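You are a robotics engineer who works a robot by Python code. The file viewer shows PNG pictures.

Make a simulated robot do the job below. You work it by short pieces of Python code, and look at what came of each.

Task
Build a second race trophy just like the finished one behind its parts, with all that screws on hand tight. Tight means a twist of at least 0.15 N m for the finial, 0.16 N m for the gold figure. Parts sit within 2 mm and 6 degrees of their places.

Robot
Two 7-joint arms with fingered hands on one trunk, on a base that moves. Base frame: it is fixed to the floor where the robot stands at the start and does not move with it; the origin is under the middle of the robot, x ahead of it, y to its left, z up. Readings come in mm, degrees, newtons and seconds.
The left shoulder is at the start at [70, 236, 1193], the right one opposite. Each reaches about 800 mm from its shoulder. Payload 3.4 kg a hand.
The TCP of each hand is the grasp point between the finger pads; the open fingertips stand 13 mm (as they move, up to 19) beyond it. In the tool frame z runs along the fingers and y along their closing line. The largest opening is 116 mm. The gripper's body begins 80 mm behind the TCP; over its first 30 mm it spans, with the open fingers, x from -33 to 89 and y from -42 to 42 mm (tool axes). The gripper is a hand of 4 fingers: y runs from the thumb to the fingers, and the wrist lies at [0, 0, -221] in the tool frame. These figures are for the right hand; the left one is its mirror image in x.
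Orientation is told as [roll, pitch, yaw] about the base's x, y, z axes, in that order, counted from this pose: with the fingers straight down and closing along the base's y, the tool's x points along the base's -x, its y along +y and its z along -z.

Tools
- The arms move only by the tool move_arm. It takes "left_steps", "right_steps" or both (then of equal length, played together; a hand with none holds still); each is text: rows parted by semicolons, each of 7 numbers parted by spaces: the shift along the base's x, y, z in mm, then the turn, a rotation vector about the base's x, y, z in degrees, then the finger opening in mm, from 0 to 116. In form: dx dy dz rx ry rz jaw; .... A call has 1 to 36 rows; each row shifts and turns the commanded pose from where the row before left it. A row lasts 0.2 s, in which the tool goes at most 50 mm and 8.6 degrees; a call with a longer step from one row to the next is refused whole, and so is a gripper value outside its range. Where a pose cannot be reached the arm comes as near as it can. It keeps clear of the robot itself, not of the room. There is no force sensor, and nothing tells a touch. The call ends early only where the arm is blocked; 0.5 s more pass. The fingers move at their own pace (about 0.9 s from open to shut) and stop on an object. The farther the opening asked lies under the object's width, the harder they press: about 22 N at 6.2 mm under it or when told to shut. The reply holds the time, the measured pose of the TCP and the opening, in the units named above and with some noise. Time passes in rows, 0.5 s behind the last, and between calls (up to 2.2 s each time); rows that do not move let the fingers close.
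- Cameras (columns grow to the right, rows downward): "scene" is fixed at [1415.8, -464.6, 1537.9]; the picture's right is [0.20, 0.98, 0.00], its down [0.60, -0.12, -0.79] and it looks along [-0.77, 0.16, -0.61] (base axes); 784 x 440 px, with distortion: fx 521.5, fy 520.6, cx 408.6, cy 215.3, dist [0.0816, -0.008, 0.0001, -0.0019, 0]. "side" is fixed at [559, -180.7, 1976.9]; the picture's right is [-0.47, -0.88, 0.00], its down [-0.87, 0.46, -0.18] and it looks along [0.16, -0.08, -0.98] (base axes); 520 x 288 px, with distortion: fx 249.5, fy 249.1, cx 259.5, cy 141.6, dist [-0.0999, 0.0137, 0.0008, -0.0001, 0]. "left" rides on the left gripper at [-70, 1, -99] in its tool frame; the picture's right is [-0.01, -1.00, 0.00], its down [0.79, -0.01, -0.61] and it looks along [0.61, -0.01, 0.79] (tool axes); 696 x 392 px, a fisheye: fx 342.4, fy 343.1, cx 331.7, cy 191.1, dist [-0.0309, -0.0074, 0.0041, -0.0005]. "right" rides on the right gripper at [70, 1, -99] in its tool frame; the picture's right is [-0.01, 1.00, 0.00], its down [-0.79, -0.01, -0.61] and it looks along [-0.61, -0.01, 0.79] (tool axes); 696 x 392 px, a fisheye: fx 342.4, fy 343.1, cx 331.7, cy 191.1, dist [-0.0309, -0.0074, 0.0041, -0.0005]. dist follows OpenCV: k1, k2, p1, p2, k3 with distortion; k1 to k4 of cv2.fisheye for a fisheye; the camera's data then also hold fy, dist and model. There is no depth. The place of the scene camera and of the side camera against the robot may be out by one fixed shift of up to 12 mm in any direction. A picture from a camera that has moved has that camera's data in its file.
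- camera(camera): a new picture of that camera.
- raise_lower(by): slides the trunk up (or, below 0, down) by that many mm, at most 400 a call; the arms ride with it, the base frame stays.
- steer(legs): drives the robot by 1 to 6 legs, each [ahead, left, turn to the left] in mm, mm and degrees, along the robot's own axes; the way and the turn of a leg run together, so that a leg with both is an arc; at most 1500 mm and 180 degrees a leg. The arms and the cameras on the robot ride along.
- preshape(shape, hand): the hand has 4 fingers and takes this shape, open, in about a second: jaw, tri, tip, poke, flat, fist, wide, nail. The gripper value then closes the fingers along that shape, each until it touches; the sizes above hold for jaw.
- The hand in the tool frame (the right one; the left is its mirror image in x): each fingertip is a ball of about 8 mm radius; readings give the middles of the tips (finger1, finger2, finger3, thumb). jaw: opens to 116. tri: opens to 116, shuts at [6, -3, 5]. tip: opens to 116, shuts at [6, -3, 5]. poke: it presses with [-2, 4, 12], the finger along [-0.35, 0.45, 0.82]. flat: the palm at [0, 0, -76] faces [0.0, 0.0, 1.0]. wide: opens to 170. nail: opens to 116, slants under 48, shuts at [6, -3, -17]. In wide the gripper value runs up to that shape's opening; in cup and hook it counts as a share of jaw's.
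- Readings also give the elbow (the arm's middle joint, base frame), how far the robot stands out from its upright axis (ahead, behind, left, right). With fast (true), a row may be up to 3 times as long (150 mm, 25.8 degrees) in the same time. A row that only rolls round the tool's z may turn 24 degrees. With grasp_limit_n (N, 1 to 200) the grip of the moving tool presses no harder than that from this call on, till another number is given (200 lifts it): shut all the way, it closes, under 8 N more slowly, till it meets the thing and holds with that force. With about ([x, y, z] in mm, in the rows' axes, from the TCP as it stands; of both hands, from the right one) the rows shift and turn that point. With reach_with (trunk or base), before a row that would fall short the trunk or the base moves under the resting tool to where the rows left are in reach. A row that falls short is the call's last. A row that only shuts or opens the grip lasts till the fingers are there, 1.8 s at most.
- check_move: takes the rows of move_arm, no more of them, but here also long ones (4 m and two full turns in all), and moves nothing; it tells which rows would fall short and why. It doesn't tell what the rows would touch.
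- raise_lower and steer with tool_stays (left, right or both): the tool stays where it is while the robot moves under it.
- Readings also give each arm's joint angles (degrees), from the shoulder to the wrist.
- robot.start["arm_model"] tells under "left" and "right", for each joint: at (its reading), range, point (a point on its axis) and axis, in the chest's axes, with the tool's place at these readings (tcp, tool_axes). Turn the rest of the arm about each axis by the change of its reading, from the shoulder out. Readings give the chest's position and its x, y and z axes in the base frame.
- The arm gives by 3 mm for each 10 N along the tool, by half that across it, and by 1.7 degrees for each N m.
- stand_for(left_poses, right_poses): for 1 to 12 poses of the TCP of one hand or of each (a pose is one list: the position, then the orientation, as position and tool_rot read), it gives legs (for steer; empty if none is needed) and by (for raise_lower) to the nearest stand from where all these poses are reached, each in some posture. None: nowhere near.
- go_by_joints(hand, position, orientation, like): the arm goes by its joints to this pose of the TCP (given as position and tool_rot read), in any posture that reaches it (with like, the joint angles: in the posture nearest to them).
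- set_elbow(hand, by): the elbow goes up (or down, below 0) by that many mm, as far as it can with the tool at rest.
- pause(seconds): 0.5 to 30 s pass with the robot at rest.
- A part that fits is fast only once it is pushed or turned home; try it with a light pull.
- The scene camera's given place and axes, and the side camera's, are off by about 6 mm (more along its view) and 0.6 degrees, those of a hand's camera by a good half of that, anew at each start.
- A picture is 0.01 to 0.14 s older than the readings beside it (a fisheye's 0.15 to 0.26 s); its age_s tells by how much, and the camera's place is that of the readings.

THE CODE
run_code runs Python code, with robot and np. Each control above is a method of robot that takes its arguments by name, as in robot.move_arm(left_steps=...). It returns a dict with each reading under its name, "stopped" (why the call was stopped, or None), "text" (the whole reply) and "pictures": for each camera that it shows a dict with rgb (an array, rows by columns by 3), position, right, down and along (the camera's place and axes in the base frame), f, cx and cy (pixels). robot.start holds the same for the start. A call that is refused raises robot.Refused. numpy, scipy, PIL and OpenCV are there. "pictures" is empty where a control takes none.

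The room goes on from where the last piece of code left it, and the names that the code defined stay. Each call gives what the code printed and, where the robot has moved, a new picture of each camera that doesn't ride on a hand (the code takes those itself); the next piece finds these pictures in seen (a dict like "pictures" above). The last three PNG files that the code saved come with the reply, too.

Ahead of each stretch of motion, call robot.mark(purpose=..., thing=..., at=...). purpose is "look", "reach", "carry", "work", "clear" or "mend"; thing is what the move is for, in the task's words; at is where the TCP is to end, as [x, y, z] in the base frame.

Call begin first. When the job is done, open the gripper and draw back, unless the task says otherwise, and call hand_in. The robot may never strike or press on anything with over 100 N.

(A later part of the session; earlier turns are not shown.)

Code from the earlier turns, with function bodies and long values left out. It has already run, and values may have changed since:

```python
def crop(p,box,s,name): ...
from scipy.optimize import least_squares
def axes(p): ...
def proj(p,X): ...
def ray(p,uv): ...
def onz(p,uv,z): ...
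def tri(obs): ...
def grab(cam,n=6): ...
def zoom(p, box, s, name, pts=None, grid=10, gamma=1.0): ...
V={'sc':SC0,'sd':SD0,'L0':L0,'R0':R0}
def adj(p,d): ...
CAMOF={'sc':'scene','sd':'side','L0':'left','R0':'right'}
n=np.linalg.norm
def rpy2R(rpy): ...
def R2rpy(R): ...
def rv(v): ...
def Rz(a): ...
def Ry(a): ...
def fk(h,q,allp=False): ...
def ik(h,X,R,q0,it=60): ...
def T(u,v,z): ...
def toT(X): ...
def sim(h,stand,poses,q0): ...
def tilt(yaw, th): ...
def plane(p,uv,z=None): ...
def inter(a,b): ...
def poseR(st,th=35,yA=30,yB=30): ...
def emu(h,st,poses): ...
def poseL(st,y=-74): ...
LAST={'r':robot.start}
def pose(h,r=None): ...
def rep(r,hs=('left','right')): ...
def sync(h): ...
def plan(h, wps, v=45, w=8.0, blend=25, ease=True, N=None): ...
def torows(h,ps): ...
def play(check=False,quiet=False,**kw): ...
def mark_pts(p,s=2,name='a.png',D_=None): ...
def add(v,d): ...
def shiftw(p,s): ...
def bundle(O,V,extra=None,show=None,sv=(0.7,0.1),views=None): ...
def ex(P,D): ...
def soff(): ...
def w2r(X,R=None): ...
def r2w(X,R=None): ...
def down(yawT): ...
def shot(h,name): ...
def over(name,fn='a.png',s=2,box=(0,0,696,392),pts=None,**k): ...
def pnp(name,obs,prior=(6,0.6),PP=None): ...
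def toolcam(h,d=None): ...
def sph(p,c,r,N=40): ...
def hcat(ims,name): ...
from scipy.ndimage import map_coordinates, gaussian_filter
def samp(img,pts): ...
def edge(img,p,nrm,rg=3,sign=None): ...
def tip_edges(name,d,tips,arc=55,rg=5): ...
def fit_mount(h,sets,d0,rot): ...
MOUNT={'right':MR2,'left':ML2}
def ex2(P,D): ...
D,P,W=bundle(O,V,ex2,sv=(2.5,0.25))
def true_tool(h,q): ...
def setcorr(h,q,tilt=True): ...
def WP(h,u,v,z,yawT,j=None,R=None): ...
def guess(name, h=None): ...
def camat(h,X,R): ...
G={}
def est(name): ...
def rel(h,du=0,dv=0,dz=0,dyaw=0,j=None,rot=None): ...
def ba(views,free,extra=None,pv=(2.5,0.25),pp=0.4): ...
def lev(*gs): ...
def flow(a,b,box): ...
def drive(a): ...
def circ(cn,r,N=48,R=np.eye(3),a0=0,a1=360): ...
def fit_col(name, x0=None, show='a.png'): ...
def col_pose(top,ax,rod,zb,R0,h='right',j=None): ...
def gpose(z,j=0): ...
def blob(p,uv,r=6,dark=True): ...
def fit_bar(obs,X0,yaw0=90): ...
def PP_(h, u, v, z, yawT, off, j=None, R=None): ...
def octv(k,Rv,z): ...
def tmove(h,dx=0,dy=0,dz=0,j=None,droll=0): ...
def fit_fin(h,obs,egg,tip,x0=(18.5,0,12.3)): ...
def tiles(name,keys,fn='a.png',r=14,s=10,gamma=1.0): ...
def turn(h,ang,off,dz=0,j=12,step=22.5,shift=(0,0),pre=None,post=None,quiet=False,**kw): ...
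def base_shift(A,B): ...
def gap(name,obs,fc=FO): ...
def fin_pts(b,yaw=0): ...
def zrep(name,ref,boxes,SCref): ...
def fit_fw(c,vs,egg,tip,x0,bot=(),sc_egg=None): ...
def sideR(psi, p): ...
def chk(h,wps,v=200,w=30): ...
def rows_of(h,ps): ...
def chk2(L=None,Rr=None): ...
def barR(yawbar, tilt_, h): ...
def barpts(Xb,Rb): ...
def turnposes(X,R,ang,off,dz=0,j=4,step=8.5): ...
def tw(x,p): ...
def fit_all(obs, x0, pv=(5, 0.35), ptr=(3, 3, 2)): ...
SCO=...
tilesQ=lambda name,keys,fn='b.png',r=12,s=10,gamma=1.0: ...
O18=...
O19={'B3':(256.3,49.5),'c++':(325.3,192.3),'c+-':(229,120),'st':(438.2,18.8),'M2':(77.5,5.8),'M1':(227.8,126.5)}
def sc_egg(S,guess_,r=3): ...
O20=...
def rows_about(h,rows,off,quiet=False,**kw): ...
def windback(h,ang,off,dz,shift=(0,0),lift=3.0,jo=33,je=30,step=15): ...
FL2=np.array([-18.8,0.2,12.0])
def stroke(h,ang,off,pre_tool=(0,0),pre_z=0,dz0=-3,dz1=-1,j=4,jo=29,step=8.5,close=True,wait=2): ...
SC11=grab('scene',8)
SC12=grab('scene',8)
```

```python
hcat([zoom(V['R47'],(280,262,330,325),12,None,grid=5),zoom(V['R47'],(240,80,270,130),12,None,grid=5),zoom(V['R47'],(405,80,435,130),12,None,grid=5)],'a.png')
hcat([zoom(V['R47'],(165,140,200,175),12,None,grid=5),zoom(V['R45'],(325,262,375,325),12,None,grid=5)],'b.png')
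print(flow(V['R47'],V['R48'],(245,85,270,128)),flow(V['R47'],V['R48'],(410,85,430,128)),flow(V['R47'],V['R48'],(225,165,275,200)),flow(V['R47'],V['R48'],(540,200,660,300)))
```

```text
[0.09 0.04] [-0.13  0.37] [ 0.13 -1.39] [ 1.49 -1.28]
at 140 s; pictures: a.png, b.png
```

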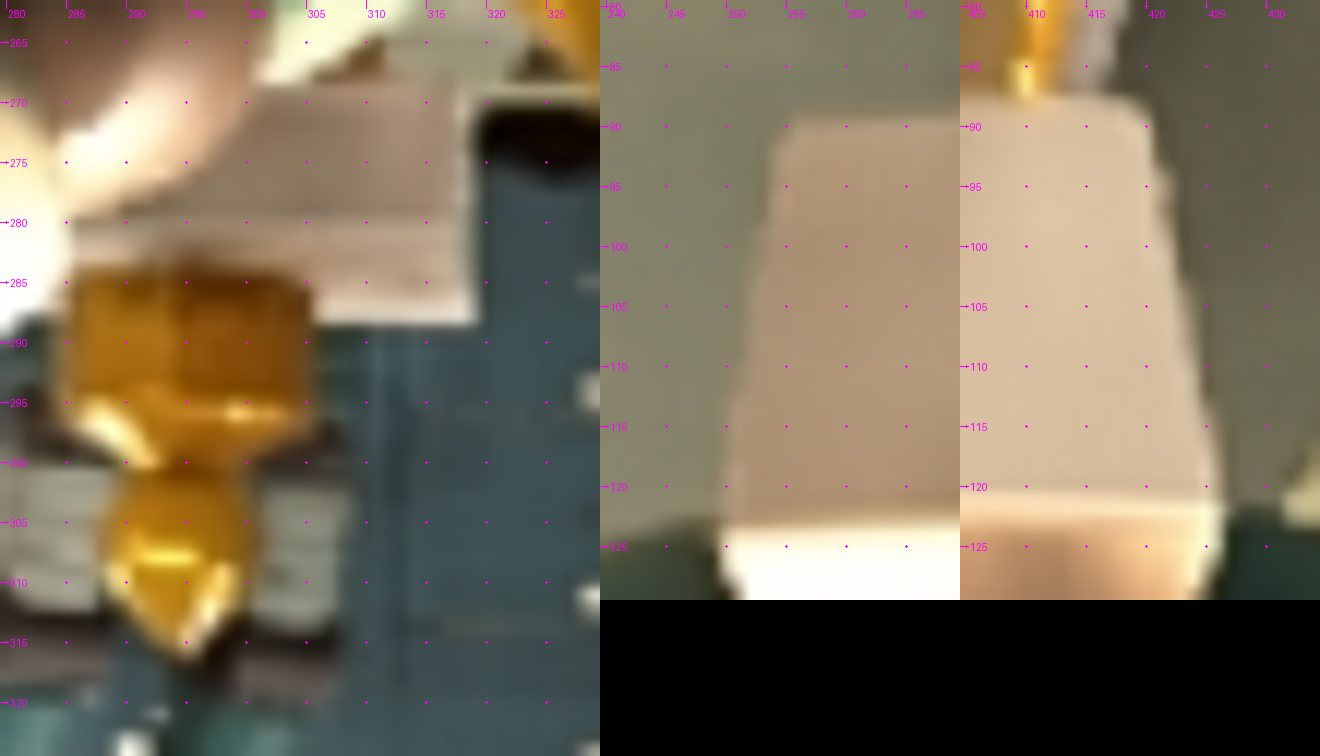

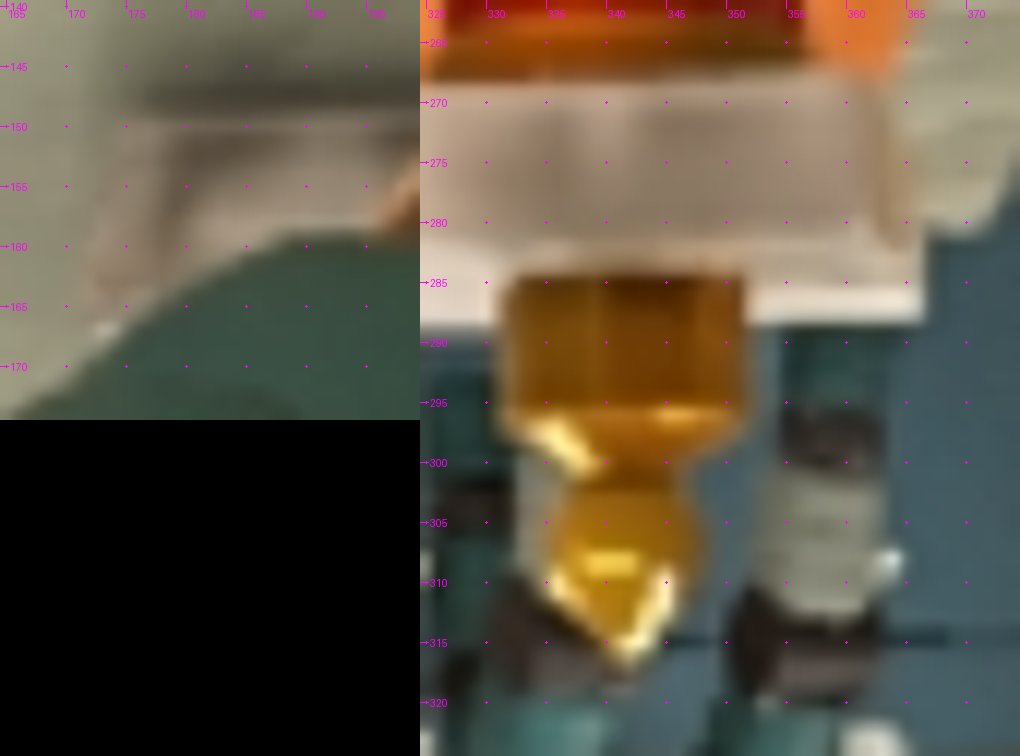

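```python
O47={'c--':(249.5,123.8),'c-+':(426.7,121.6),'b--':(254,89.7),'b-+':(419.8,87.3),'Mt1':(319,280.2),'Mt4':(319.3,288.2),'M2':(172,167)}
G['R47']=est('R47')
xt,Q=fit_all({'sc':SCO,'L18':O18,'L19':O19,'L20':O20,'R47':O47},[442.5,-408.2,102.5])
c=W['R47']
def zat(c,uv,uvxy):
    r=ray(c,np.array(uv,float)); p=T(uvxy[0],uvxy[1],0); s=((p-c['position'])[:2]@r[:2])/(r[:2]@r[:2]); X=c['position']+s*r; return X[2],n((X-p)[:2])
print('model tip',zat(c,(295,316.5),(447.5,-195.7)),'egg',zat(c,(294.7,306.3),(447.5,-195.7)),'model bottom',zat(c,(294.5,283.2),(449.5,-206.5)))
# R48 relative to R47
def relcam(a,b,boxes):
    ca=W[a]; ob=[]
    for bx,Xp in boxes:
        ob.append((Xp,proj(ca,Xp)[0]+flow(V[a],V[b],bx)))
    s=least_squares(lambda x:np.r_[np.concatenate([(proj(adj(ca,x),Xp)[0]-uv)/0.15 for Xp,uv in ob]),x/[1.5,1.5,1.5,.5,.5,.5]],np.zeros(6)); return adj(ca,s.x),s.x
RB=[((245,85,268,128),(Q['c--']+Q['b--'])/2),((410,85,430,128),(Q['c-+']+Q['b-+'])/2),((228,168,272,198),onz(c,np.array([250,183.]),855)),((168,142,200,160),P['M2']),((395,8,428,60),onz(c,np.array([412,25.]),850))]
c2,x=relcam('R47','R48',RB); print(x)
RA=toT(Q['rAt'])[:2]
print('f2 tip',zat(c2,(339.3,305.5),RA),'egg',zat(c2,(339.3,288),RA))
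RBp=toT(Q['rBt'])[:2]; print('f1 tip',zat(c2,(335.5,273.5),RBp))
```

```text
trophy [ 442.67 -408.18  102.27] bar off [ 0.81  1.11 -0.6 ] rodA [ 431.58 -354.06  968.  ] rodB [ 453.56 -461.46  968.  ] stud [ 443.48 -407.07  967.3 ]
sc {'B1': [1.9, -0.1], 'B4': [-0.6, 0.6], 'B3': [0.2, 0.6], 'c--': [-0.9, 0.7], 'c-+': [0.4, 0.8], 'c+-': [-0.3, 0.3], 'c++': [1.2, -0.7], 'rAt': [-0.1, 0.3]}
L18 {'B2': [0.0, -0.1], 'B4': [-0.0, -0.1], 'c++': [-1.0, -0.9], 'c+-': [-0.0, 2.4], 'st': [1.1, -0.2], 'scr': [-0.3, 0.2], 'scr2': [0.2, -0.1]}
L19 {'B3': [-0.1, 0.2], 'c++': [0.4, -0.1], 'c+-': [-0.8, -1.6], 'st': [0.1, 0.7], 'M2': [-0.4, 0.3], 'M1': [0.7, -0.0]}
L20 {'c++': [-0.3, -0.8], 'b++': [0.3, 0.2], 'c+-': [0.3, -0.2], 'st': [-0.2, 0.4], 'M1': [0.7, 1.0], 'M4': [0.2, -0.8], 'Mt1': [-0.5, 0.1], 'Mt4': [-0.4, 0.2]}
R47 {'c--': [-0.3, 0.9], 'c-+': [-0.0, 0.3], 'b--': [0.9, -0.5], 'b-+': [-0.3, -0.8], 'Mt1': [-0.5, 0.6], 'Mt4': [0.5, 0.1], 'M2': [-0.1, -0.6]}
L18 d [ 0.04 -0.53  0.31] TCP [ 421.41 -370.13  974.41] [-0.06 -0.32 54.49]
L19 d [-0.03 -0.55 -0.02] TCP [ 416.53 -344.83  973.12] [ -0.43  -0.91 -34.56]
L20 d [-0.01 -0.6   0.01] TCP [ 449.3  -350.36  971.76] [  -0.05   -0.67 -168.96]
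R47 d [ 1.41 -3.55  0.5 ] TCP [ 454.73 -450.46  963.52] [  0.39 -28.   100.62]
model tip (np.float64(992.588450200659), np.float64(0.6851915454018491)) egg (np.float64(981.4606831434958), np.float64(1.1327102404616898)) model bottom (np.float64(957.8295126752494), np.float64(0.534702890422457))
[ 0.18 -0.44 -0.5  -0.27 -0.02 -0.26]
f2 tip (np.float64(995.7820308838203), np.float64(0.9127643409404972)) egg (np.float64(984.5969452761243), np.float64(0.8370697685159721))
f1 tip (np.float64(995.7322526892187), np.float64(2.3255926439166537))
at 140 s; pictures: none, as the robot has not moved
```

```python
def goldmask(p,box):
    x0,y0,x1,y1=box; a=p['rgb'][y0:y1,x0:x1].astype(float); g=(a[...,0]-a[...,2])/(a[...,0]+20); return np.clip((g-0.25)/0.2,0,1)
def tipedge(p,x0=339,y0=296,y1=312):
    # lowest row (image) at which the cone is 6 px wide
    m=goldmask(p,(x0-12,y0-8,x0+13,y1)); wd=m.sum(1); xs=(m*np.arange(x0-12,x0+13)).sum(1)/np.maximum(wd,1e-6); ys=np.arange(y0-8,y1)
    return ys,wd,xs
def side(name):
    shot_=grab('right',6); V[name]=shot_; CAMOF[name]='right'; c2,x=relcam('R47',name,RB); W[name]=c2
    return c2
r=stroke('left',-135,FL2,close=False,dz0=-4.0,dz1=-0.4)
shot('left','L24')
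r=windback('left',225,FL2,dz=0.5)
shot('left','L25'); G['L25']=guess('L25')
c2=side('R49')
hcat([zoom(V[k],(285,80,365,185),6,None,grid=5,gamma=0.6) for k in ('L24','L25','L21')],'a.png')
hcat([zoom(V[k],(315,260,365,315),12,None,grid=5,gamma=0.8) for k in ('R48','R49')],'b.png')
over('L25','c.png',pts=list(Q.values())[:17]+[P[k] for k in ('scr','scr2')])
```

```text
t 143.5 stopped None
left T [ 450.41 -351.8   969.9 ] rot [-0.6, -0.8, -155.0] open 19.8 q [91.9, 3.4, -91.7, 98.5, -87.5, 88.2, -165.7] | meas-cmd [ 1.63 -5.55 -0.98] [ 0.08  0.42 -0.38]
[[-18.5, 15.1, 3.0], [19.3, 5.4, 0.4], [19.1, -5.5, -0.1], [-19.0, -16.1, 3.8]]
L24 cam in tool [ -70.59   -1.53 -100.51] axes [[-0.0095, -0.9999, 0.0035], [0.7951, -0.0097, -0.6063], [0.6063, -0.003, 0.7952]]
t 147.9 stopped None
left T [ 419.39 -367.31  971.5 ] rot [0.1, -0.5, 70.7] open 30.1 q [95.6, -1.0, -94.5, 100.5, -85.7, 84.8, 66.0] | meas-cmd [ 0.17 -2.47  0.12] [0.19 0.4  0.33]
[[-19.0, 23.3, 5.4], [19.0, 23.1, 5.4], [19.4, -21.9, 3.3], [-17.8, -22.6, 4.6]]
L25 cam in tool [-71.83  -0.94 -99.78] axes [[-0.0087, -1.0, -0.0035], [0.7952, -0.0048, -0.6063], [0.6062, -0.0081, 0.7952]]
at 148 s; pictures: scene, side, a.png, b.png, c.png
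```

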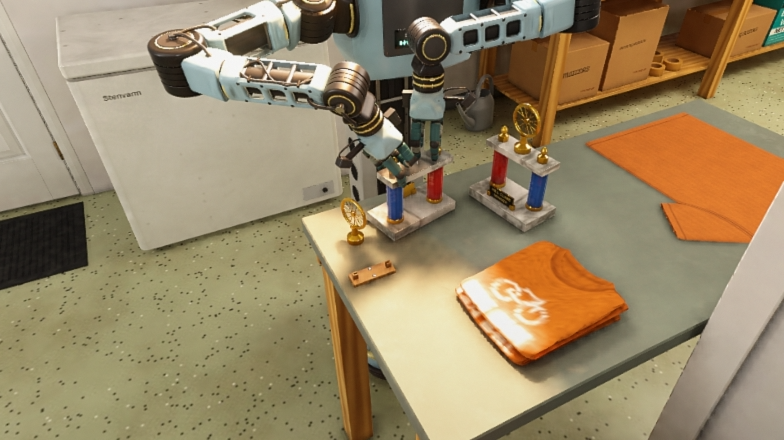

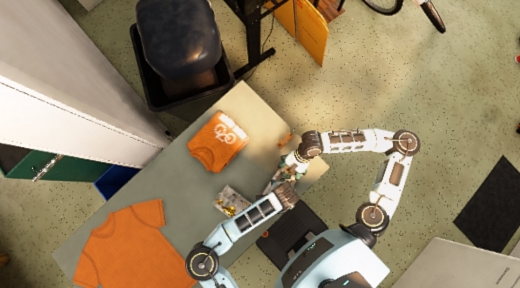

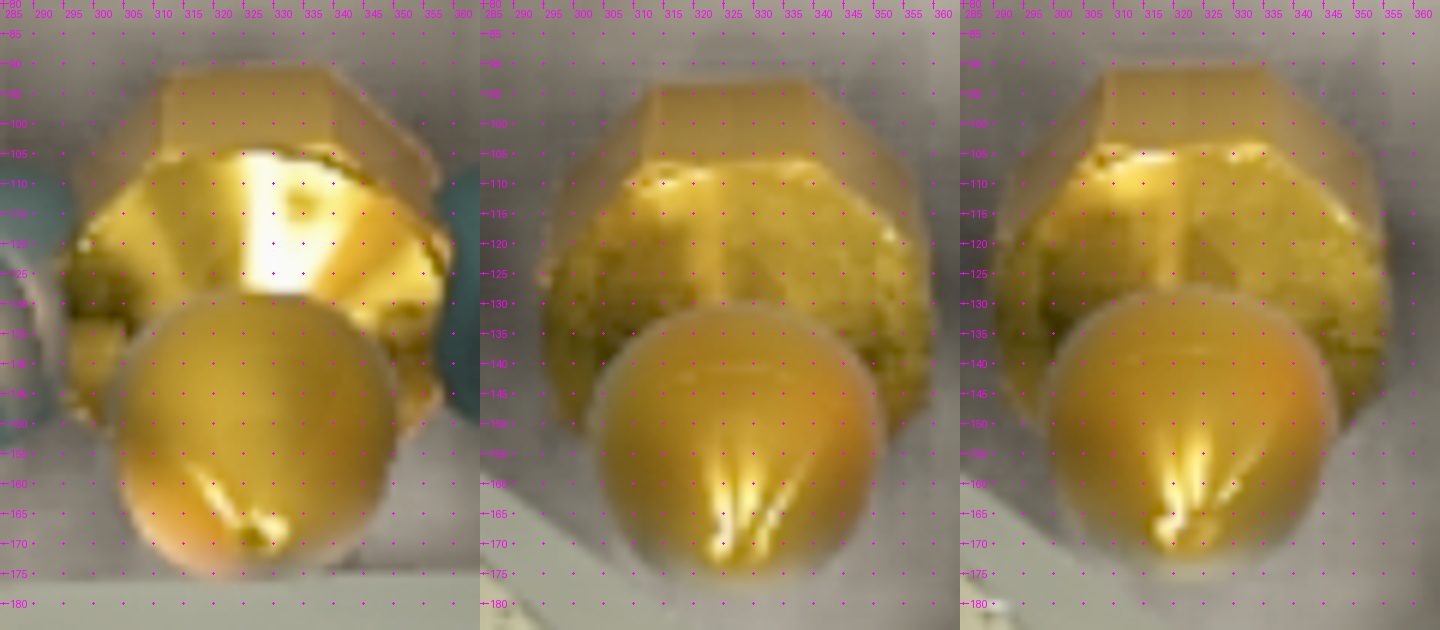

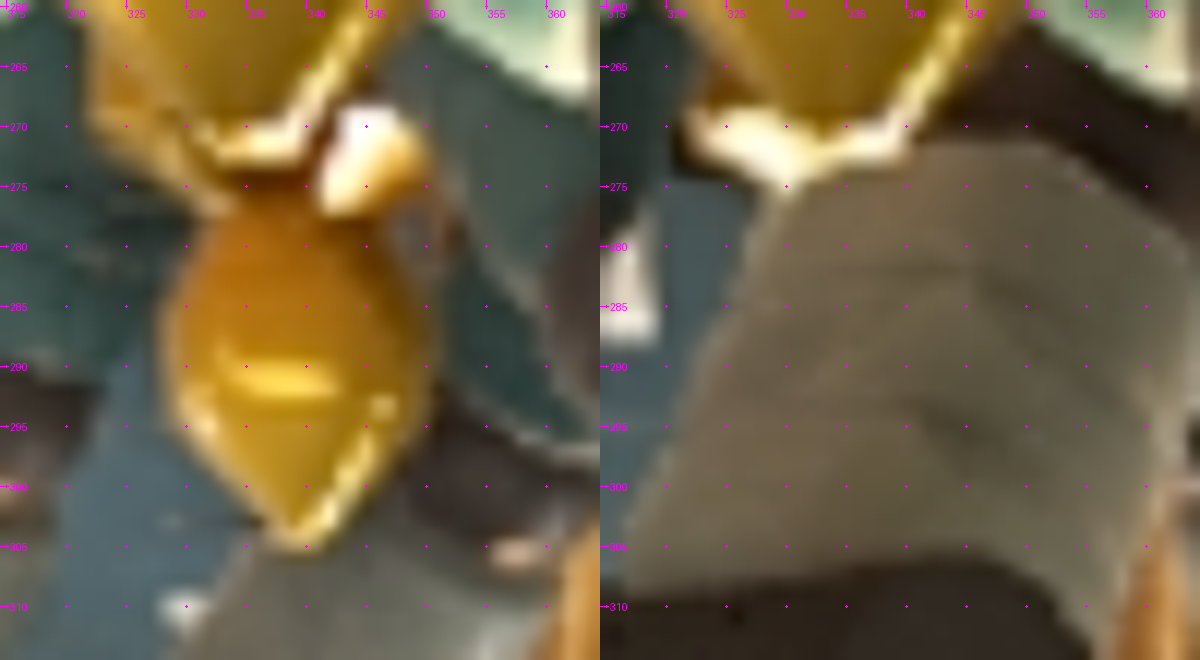

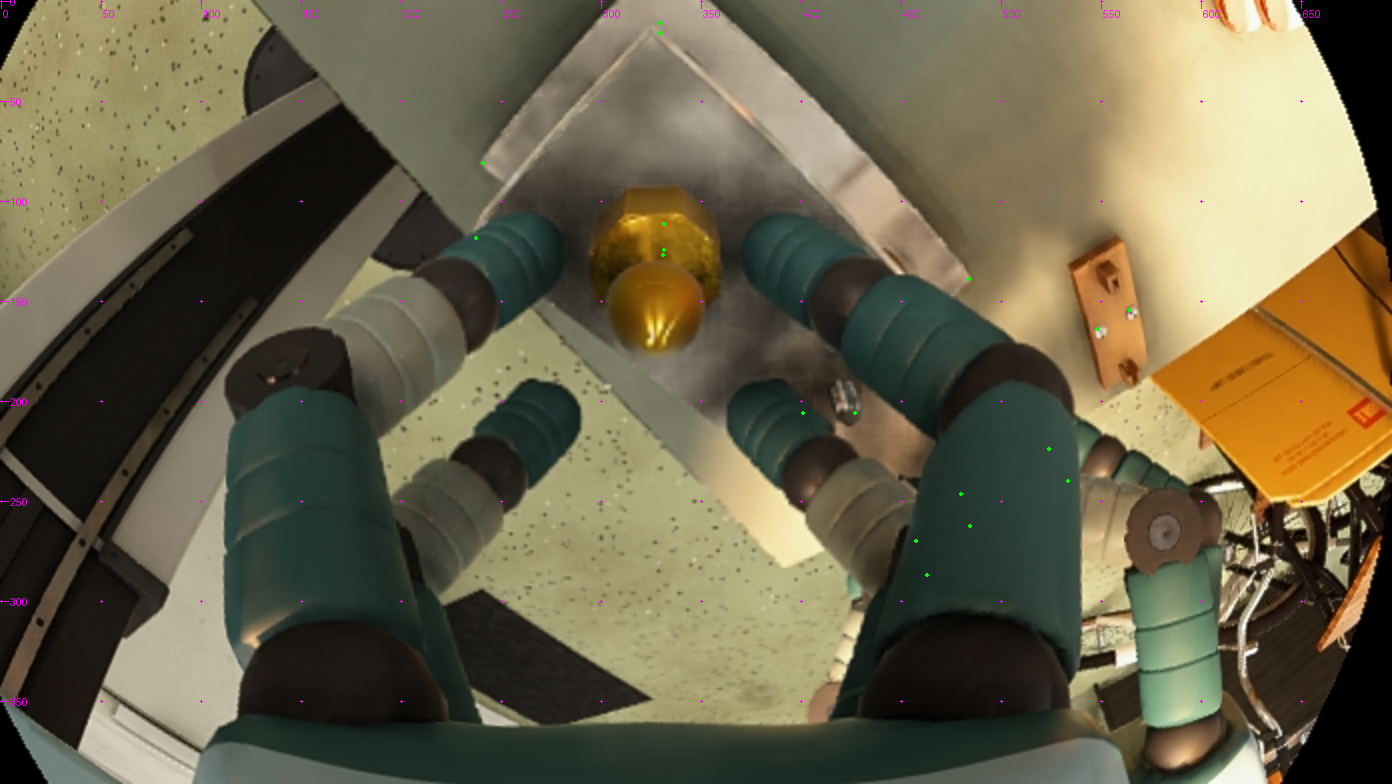

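```python
r=stroke('left',-90,FL2,pre_z=0.8,dz0=-0.3,dz1=-0.4)
shot('left','L26')
c2=side('R50')
hcat([zoom(V[k],(285,80,365,185),6,None,grid=5,gamma=0.6) for k in ('L22','L26')],'a.png')
hcat([zoom(V[k],(315,260,365,315),12,None,grid=5,gamma=0.8) for k in ('R48','R50')],'b.png')
def f2h(name):
    d=flow(V['R48'],V[name],(331,281,348,304)); z,e=zat(W[name],np.array([339.3,305.5])+d,RA); print(name,'flow',d,'gap',z-992.1)
    return z-992.1
W['R48']=relcam('R47','R48',RB)[0]; G.pop('R48',None)
f2h('R48'); f2h('R50')
```

```text
t 151.7 stopped None
left T [ 415.97 -342.38  969.5 ] rot [-0.1, -0.4, -19.9] open 16.9 q [94.1, 5.1, -93.5, 107.9, -87.7, 85.3, -23.2] | meas-cmd [ 1.23 -3.89 -1.98] [ 0.25 -0.03 -0.28]
[[-19.2, 15.2, 3.0], [18.8, 6.2, 0.6], [19.2, -4.0, 1.7], [-18.1, -15.8, 3.4]]
L26 cam in tool [ -70.27    1.83 -100.12] axes [[-0.0078, -1.0, -0.0], [0.7962, -0.0062, -0.6051], [0.605, -0.0047, 0.7962]]
R48 flow [ 0. -0.] gap 3.682030883804714
R50 flow [ 0.16 -1.23] gap 2.831851790863311
at 152 s; pictures: scene, side, a.png, b.png
```

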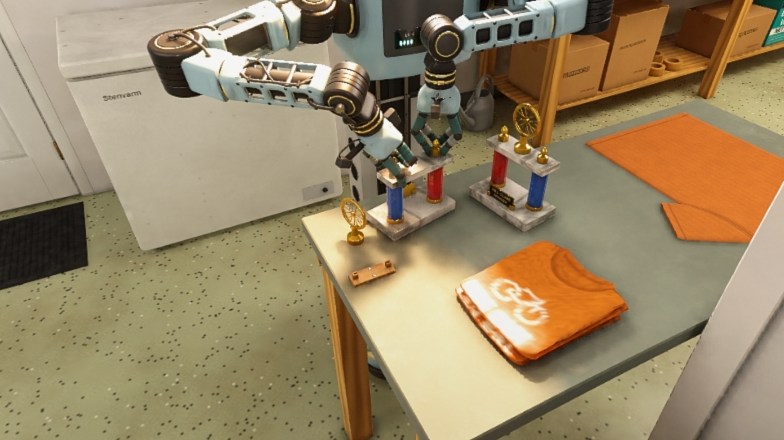

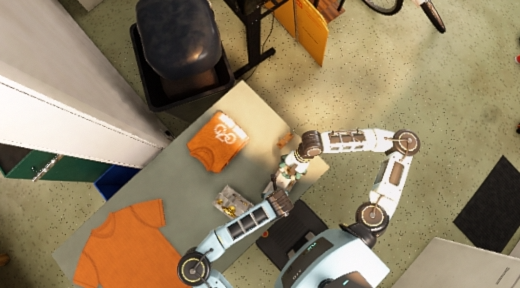

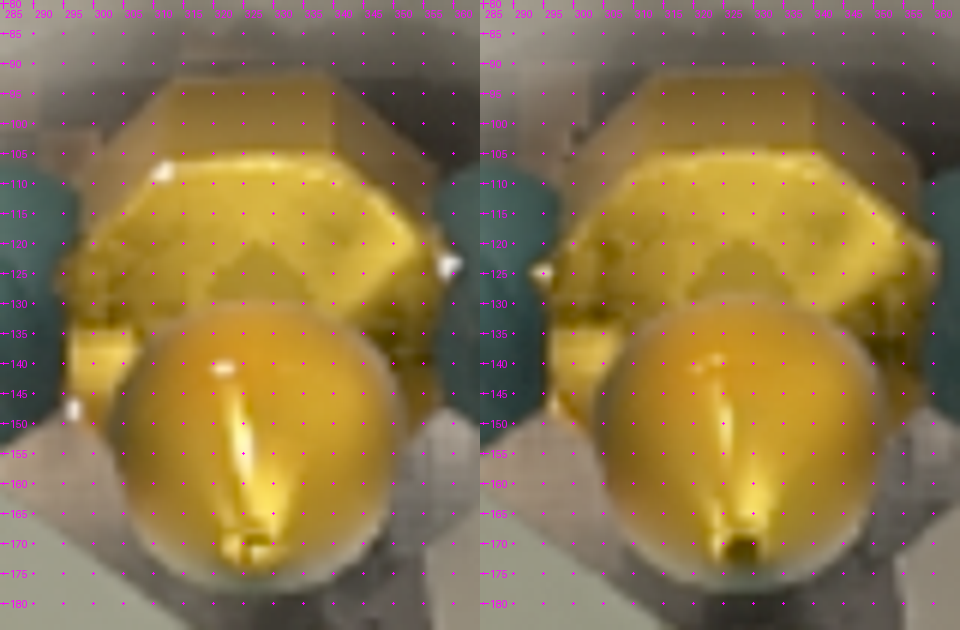

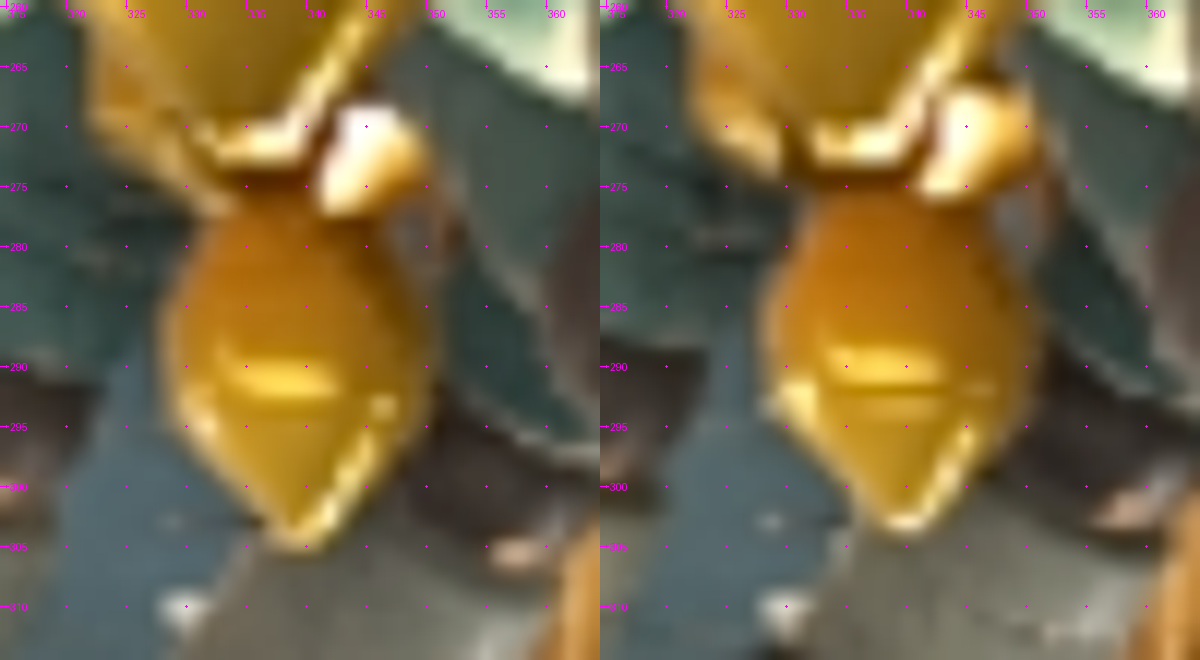

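```python
r=stroke('left',-135,FL2,close=False,dz0=-0.5,dz1=-0.5)
shot('left','L27')
r=windback('left',225,FL2,dz=1.8)
shot('left','L28')
d=flow(V['L25'],V['L28'],(292,88,362,178)); print('finial vs last regrip',d)
hcat([zoom(V[k],(275,80,380,185),5,None,grid=5,gamma=0.6) for k in ('L27','L28','L25')],'a.png')
```

```text
t 155.5 stopped None
left T [ 449.76 -350.78  970.6 ] rot [-0.5, -0.4, -154.6] open 16.9 q [91.7, 3.3, -92.0, 98.9, -88.2, 88.0, -165.0] | meas-cmd [ 0.99 -4.54  0.12] [0.16 0.02 0.02]
[[-19.2, 15.2, 3.0], [18.8, 6.2, 0.6], [19.2, -4.0, 1.7], [-18.9, -16.1, 3.2]]
L27 cam in tool [-68.7    0.17 -97.53] axes [[-0.0083, -1.0, 0.0031], [0.7958, -0.0085, -0.6055], [0.6055, -0.0025, 0.7958]]
t 159.9 stopped None
left T [ 420.02 -368.74  971.2 ] rot [0.0, -0.8, 70.1] open 29.4 q [97.3, -1.3, -95.0, 100.4, -84.2, 84.2, 65.3] | meas-cmd [ 0.8  -3.9  -1.08] [ 0.44  0.2  -0.27]
[[-18.5, 23.5, 5.4], [18.6, 23.3, 5.1], [19.1, -22.9, 4.2], [-19.0, -22.6, 5.1]]
L28 cam in tool [-70.57  -1.01 -99.62] axes [[-0.0082, -1.0, -0.001], [0.7942, -0.0059, -0.6076], [0.6076, -0.0058, 0.7942]]
finial vs last regrip [-1.75 -1.9 ]
at 160 s; pictures: scene, side, a.png
```

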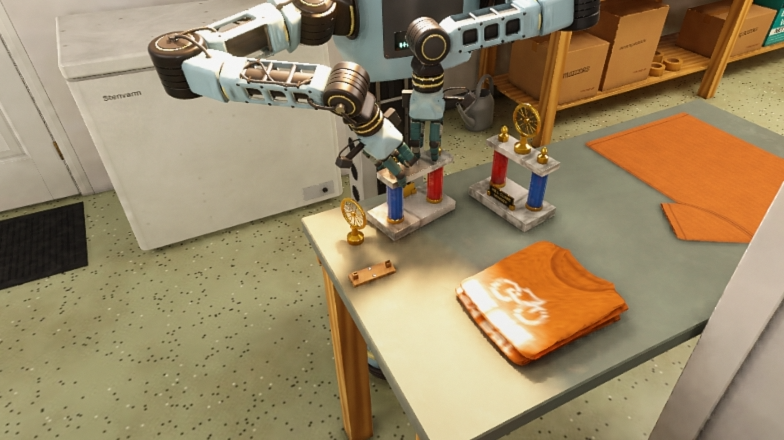

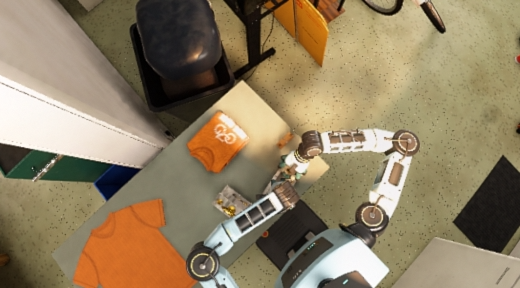

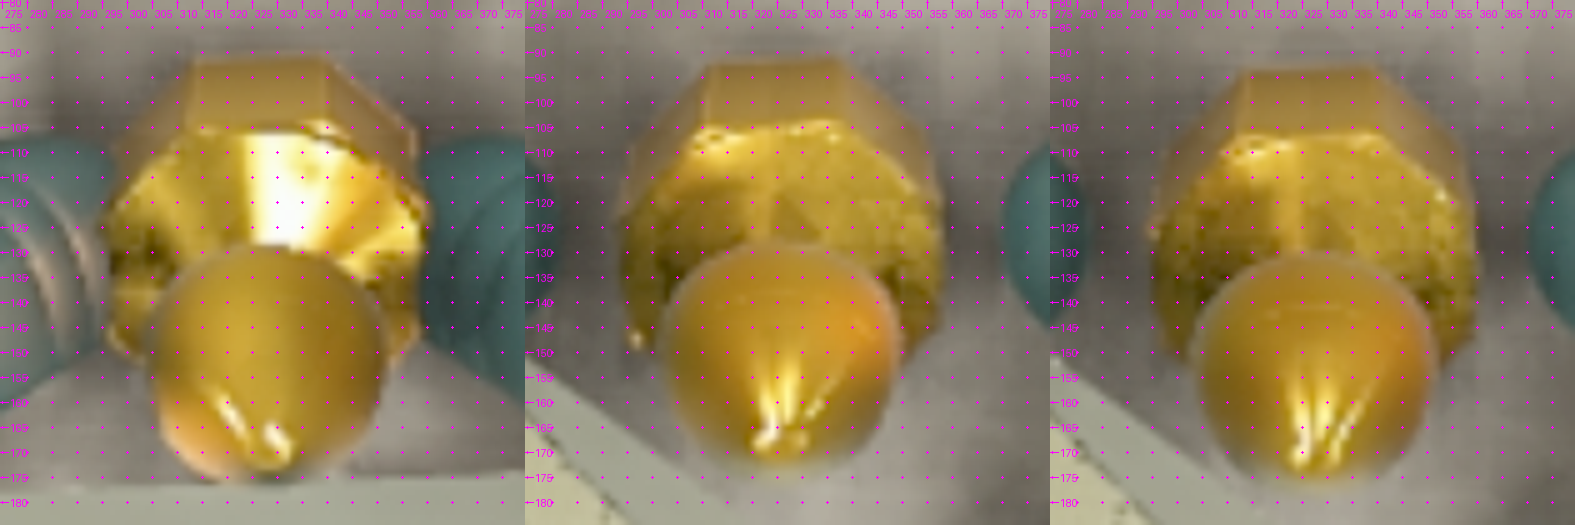

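```python
r=stroke('left',-90,FL2,pre_tool=(0,0.3),pre_z=0.0,dz0=-0.5,dz1=-0.4)
shot('left','L29')
c2=side('R51'); g=f2h('R51')
if g>1.5:
    r=stroke('left',-135,FL2,close=False,dz0=-0.3,dz1=-0.5)
    shot('left','L30')
    hcat([zoom(V[k],(275,80,380,185),5,None,grid=5,gamma=0.6) for k in ('L29','L30','L27')],'a.png')
hcat([zoom(V[k],(315,260,365,315),12,None,grid=5,gamma=0.8) for k in ('R48','R51')],'b.png')
```

```text
t 163.7 stopped None
left T [ 416.05 -342.09  971.7 ] rot [-0.1, -0.2, -19.9] open 15.4 q [94.9, 5.0, -93.4, 107.5, -86.5, 85.3, -23.6] | meas-cmd [ 1.56 -3.78  0.32] [ 0.31  0.15 -0.28]
[[-18.7, 15.0, 4.0], [18.6, 4.5, 2.2], [19.3, -5.8, 2.2], [-19.1, -15.5, 3.2]]
L29 cam in tool [-70.17   0.54 -97.66] axes [[-0.0091, -1.0, -0.0008], [0.7951, -0.0067, -0.6065], [0.6064, -0.0062, 0.7951]]
R51 flow [ 0.05 -2.22] gap 2.198645517397381
t 167.5 stopped None
left T [ 449.75 -349.74  970.4 ] rot [-0.3, -0.6, -154.7] open 15.3 q [92.1, 3.5, -91.6, 99.1, -87.7, 88.3, -165.1] | meas-cmd [ 1.22 -3.67 -0.18] [-0.1   0.12 -0.08]
[[-18.7, 15.0, 4.0], [18.6, 4.5, 2.2], [19.3, -5.8, 2.2], [-18.5, -14.7, 3.4]]
L30 cam in tool [-70.32   0.47 -99.67] axes [[-0.0095, -1.0, -0.0], [0.7937, -0.0075, -0.6083], [0.6083, -0.0058, 0.7937]]
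at 168 s; pictures: scene, side, a.png, b.png
```

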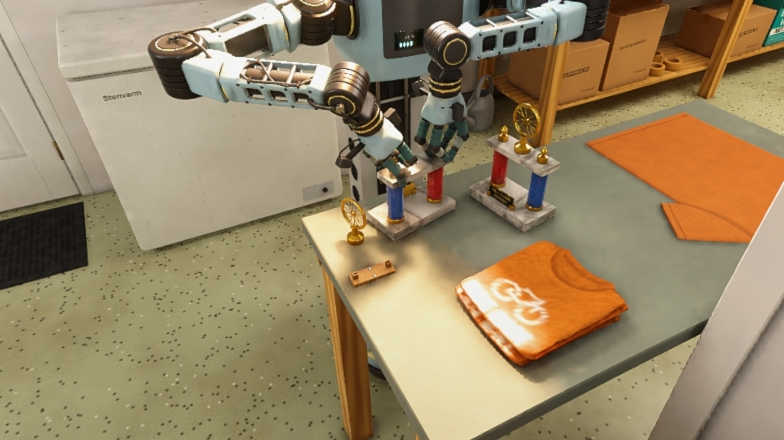

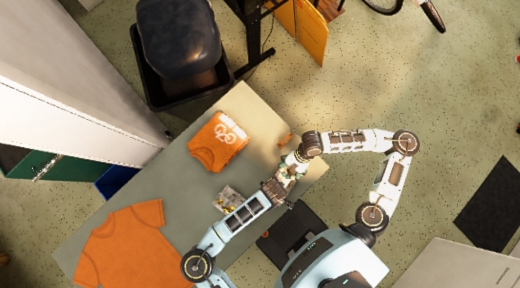

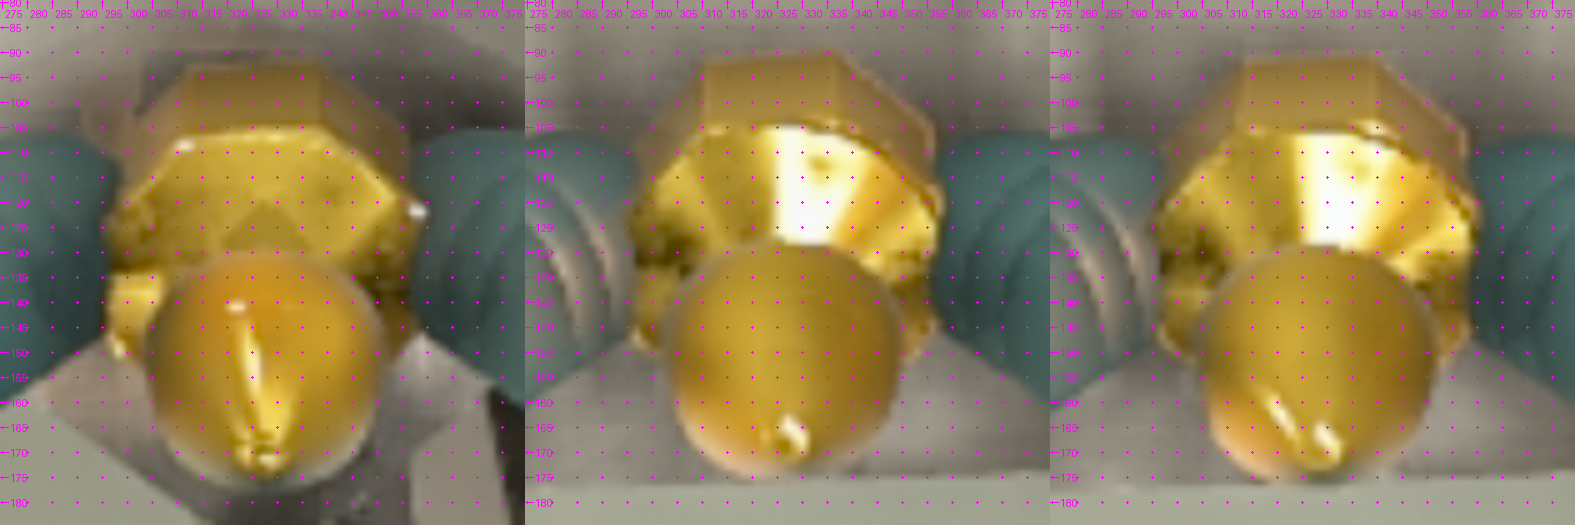

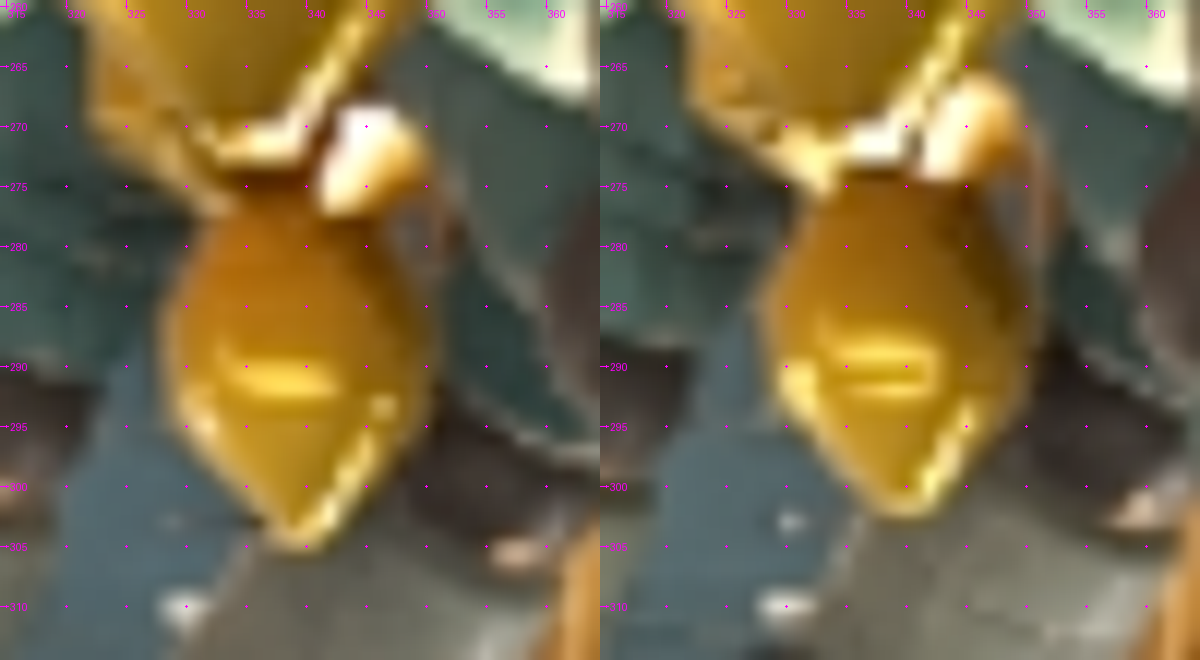

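```python
def lagang(p,yr=(84,100),xc=None):
    a=p['rgb'].astype(float); g=gaussian_filter((a[...,0]-a[...,2])/(a[...,0]+20),0.6)
    xs=np.arange(296,356) if xc is None else np.arange(xc-30,xc+30); ys=[]
    for x in xs:
        col=g[yr[0]:yr[1]+22,x]; th=0.5*(np.median(g[yr[0]-6:yr[0],x])+0.58); i=np.argmax(col>th)
        ys.append(yr[0]+i-1+(th-col[i-1])/(col[i]-col[i-1]+1e-9) if i>0 else np.nan)
    return xs,np.array(ys)
def fin_in_hand(name,h,z=11.5,show=None,x0=None):
    # fits the lower outline of the octagon: returns x,y in tool and the turn against the fingers
    tc=toolcam(h,MOUNT[h]); s_=1 if h=='right' else -1
    u0,v0=proj(tc,np.array([s_*(18.7+10.6),0,z]))[0]
    xs,ys=lagang(V[name],(int(v0)-9,int(v0)+7),int(round(u0))); sel=(abs(xs-u0)<24)&np.isfinite(ys); xs,ys=xs[sel],ys[sel]
    def out(x):
        pb=proj(tc,[np.array([x[0],x[1],z])+Rz(x[2])@octv(k,11.45,0) for k in range(8)]); yy=np.full(len(xs),1e3)
        for k in range(8):
            a,b=pb[k],pb[(k+1)%8]
            if a[0]>b[0]: a,b=b,a
            m=(xs>=a[0])&(xs<=b[0]); yy[m]=np.minimum(yy[m],a[1]+(xs[m]-a[0])/(b[0]-a[0]+1e-9)*(b[1]-a[1]))
        return np.minimum(yy,v0+30)
    s=min([least_squares(lambda x:out(x)-ys,[s_*18.7,0,a],loss='soft_l1',f_scale=0.5) for a in (-15,0,15)],key=lambda s:s.cost)
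    lag=-((s.x[2]+22.5)%45-22.5)
    print(name,'finial x,y',s.x[:2].round(2),'lag (CCW from above)',round(lag,1),'res',round(np.median(abs(s.fun)),2))
    return s.x[0],s.x[1],lag
for k in ('L18','L19','L20','L21','L22','L24','L25','L26','L27','L28','L29','L30'): fin_in_hand(k,'left')
r=windback('left',225,FL2,dz=1.7)
shot('left','L31'); fin_in_hand('L31','left')
hcat([zoom(V[k],(275,80,380,185),5,None,grid=5,gamma=0.6) for k in ('L31','L28')],'a.png')
```

```text
L18 finial x,y [-18.55   0.83] lag (CCW from above) -0.1 res 0.18
L19 finial x,y [-17.98   0.95] lag (CCW from above) 0.4 res 0.28
L20 finial x,y [-18.04   0.09] lag (CCW from above) 2.2 res 0.09
L21 finial x,y [-18.84   1.14] lag (CCW from above) 1.6 res 0.06
L22 finial x,y [-18.17  -0.04] lag (CCW from above) 1.4 res 0.1
L24 finial x,y [-18.77  -0.33] lag (CCW from above) 2.9 res 0.11
L25 finial x,y [-17.87  -0.39] lag (CCW from above) 2.8 res 0.11
L26 finial x,y [-18.4   -0.23] lag (CCW from above) 2.1 res 0.06
L27 finial x,y [-18.71  -0.44] lag (CCW from above) 3.1 res 0.09
L28 finial x,y [-18.45   0.16] lag (CCW from above) 2.6 res 0.2
L29 finial x,y [-18.16  -0.05] lag (CCW from above) 3.6 res 0.12
L30 finial x,y [-18.87  -0.13] lag (CCW from above) 5.4 res 0.09
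t 171.9 stopped None
left T [ 419.73 -368.66  974.5 ] rot [-0.2, -0.6, 70.3] open 28.5 q [99.1, -1.2, -95.5, 100.7, -82.7, 83.2, 65.5] | meas-cmd [ 0.75 -4.    2.22] [ 0.19  0.08 -0.08]
[[-19.3, 24.0, 5.8], [18.3, 22.9, 5.5], [19.1, -21.2, 5.0], [-19.7, -23.4, 5.3]]
L31 cam in tool [-70.96  -1.33 -98.06] axes [[-0.0092, -1.0, -0.0016], [0.796, -0.0064, -0.6052], [0.6052, -0.0069, 0.7961]]
L31 finial x,y [-19.57   1.39] lag (CCW from above) 4.2 res 0.15
at 172 s; pictures: scene, side, a.png
```

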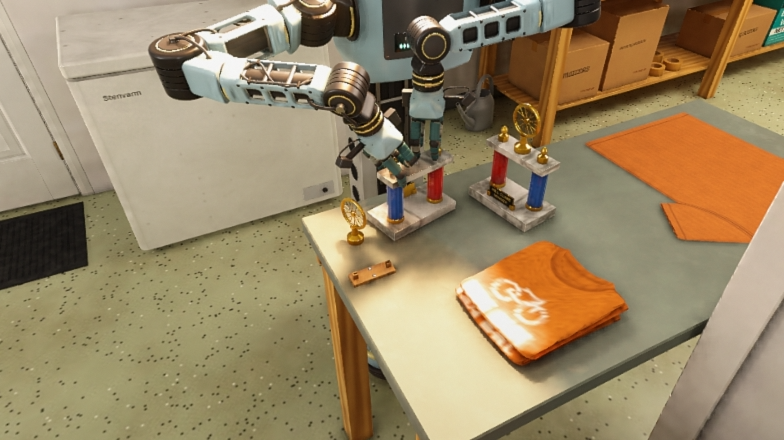

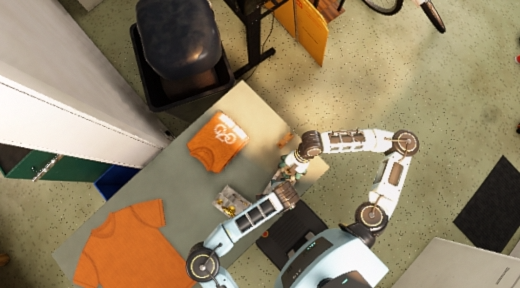

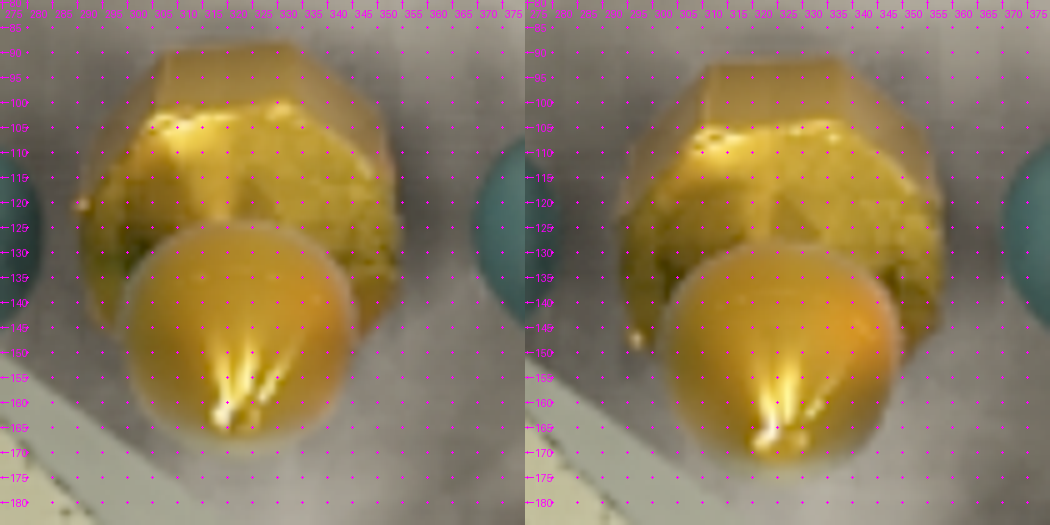

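```python
CNT={'left':32,'right':52}
def look(h):
    nm=('L' if h=='left' else 'R')+str(CNT[h]); CNT[h]+=1
    p=grab(h,4); p['tcp']=pose(h); p['tips']=LAST['r'][h+'_fingertips']; V[nm]=p; CAMOF[nm]=h; G[nm]=guess(nm); return nm
def chunks(h,angs,off,lag0,pitch=1.25,first=None,sideat=None,lim=5):
    names=[]; tot=0
    for i,a in enumerate(angs):
        kw=dict(first,close=True) if (i==0 and first is not None) else dict(close=False,dz0=0)
        stroke(h,-a,off,dz1=-pitch*a/360,**kw); tot+=a
        nm=look(h); names.append(nm); x,y,lag=fin_in_hand(nm,h)
        if sideat==i: 
            s='S%d'%len(V); side(s); f2h(s)
        if abs(lag-lag0)>lim or abs(abs(x)-18.6)>1.5: print('STOP after',tot); break
        lag0=lag
    return names,tot
names,tot=chunks('left',[90,67.5,67.5],FL2,4.2,first=dict(pre_tool=(0,1.1),pre_z=-2.5,dz0=0),sideat=0)
hcat([zoom(V[k],(275,80,380,185),5,None,grid=5,gamma=0.6) for k in names],'a.png')
```

```text
t 175.7 stopped None
left T [ 414.95 -341.57  969.4 ] rot [-0.1, -0.4, -19.7] open 15.8 q [96.1, 4.9, -93.9, 107.8, -85.7, 84.7, -23.0] | meas-cmd [ 1.35 -3.89 -0.06] [ 0.25 -0.03 -0.08]
[[-19.2, 14.6, 2.7], [19.6, 2.8, 2.3], [19.3, -6.6, 2.4], [-17.5, -15.8, 3.0]]
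L32 finial x,y [-19.07  -0.04] lag (CCW from above) 4.5 res 0.08
S88 flow [-0.34 -2.82] gap 2.0319755898756284
t 178.0 stopped None
left T [ 436.08 -334.35  969.6 ] rot [-0.2, -0.5, -87.3] open 16.4 q [93.2, 7.1, -93.3, 105.9, -87.7, 85.7, -94.5] | meas-cmd [ 2.88 -4.17  0.37] [-0.04 -0.14 -0.18]
[[-18.7, 15.7, 4.1], [19.6, 2.8, 2.3], [19.3, -6.6, 2.4], [-19.8, -15.0, 2.8]]
L33 finial x,y [-19.55   0.5 ] lag (CCW from above) 6.5 res 0.09
t 180.2 stopped None
left T [ 449.7 -349.2  970.8] rot [-0.3, -0.5, -154.6] open 16.5 q [92.1, 3.7, -92.5, 99.5, -88.1, 87.3, -164.8] | meas-cmd [ 2.06 -3.77  1.8 ] [-0.06  0.03  0.02]
[[-19.4, 16.2, 3.0], [19.6, 2.8, 2.3], [19.3, -6.6, 2.4], [-19.1, -14.9, 2.0]]
L34 finial x,y [-19.66   0.19] lag (CCW from above) 7.1 res 0.1
at 180 s; pictures: scene, side, a.png
```

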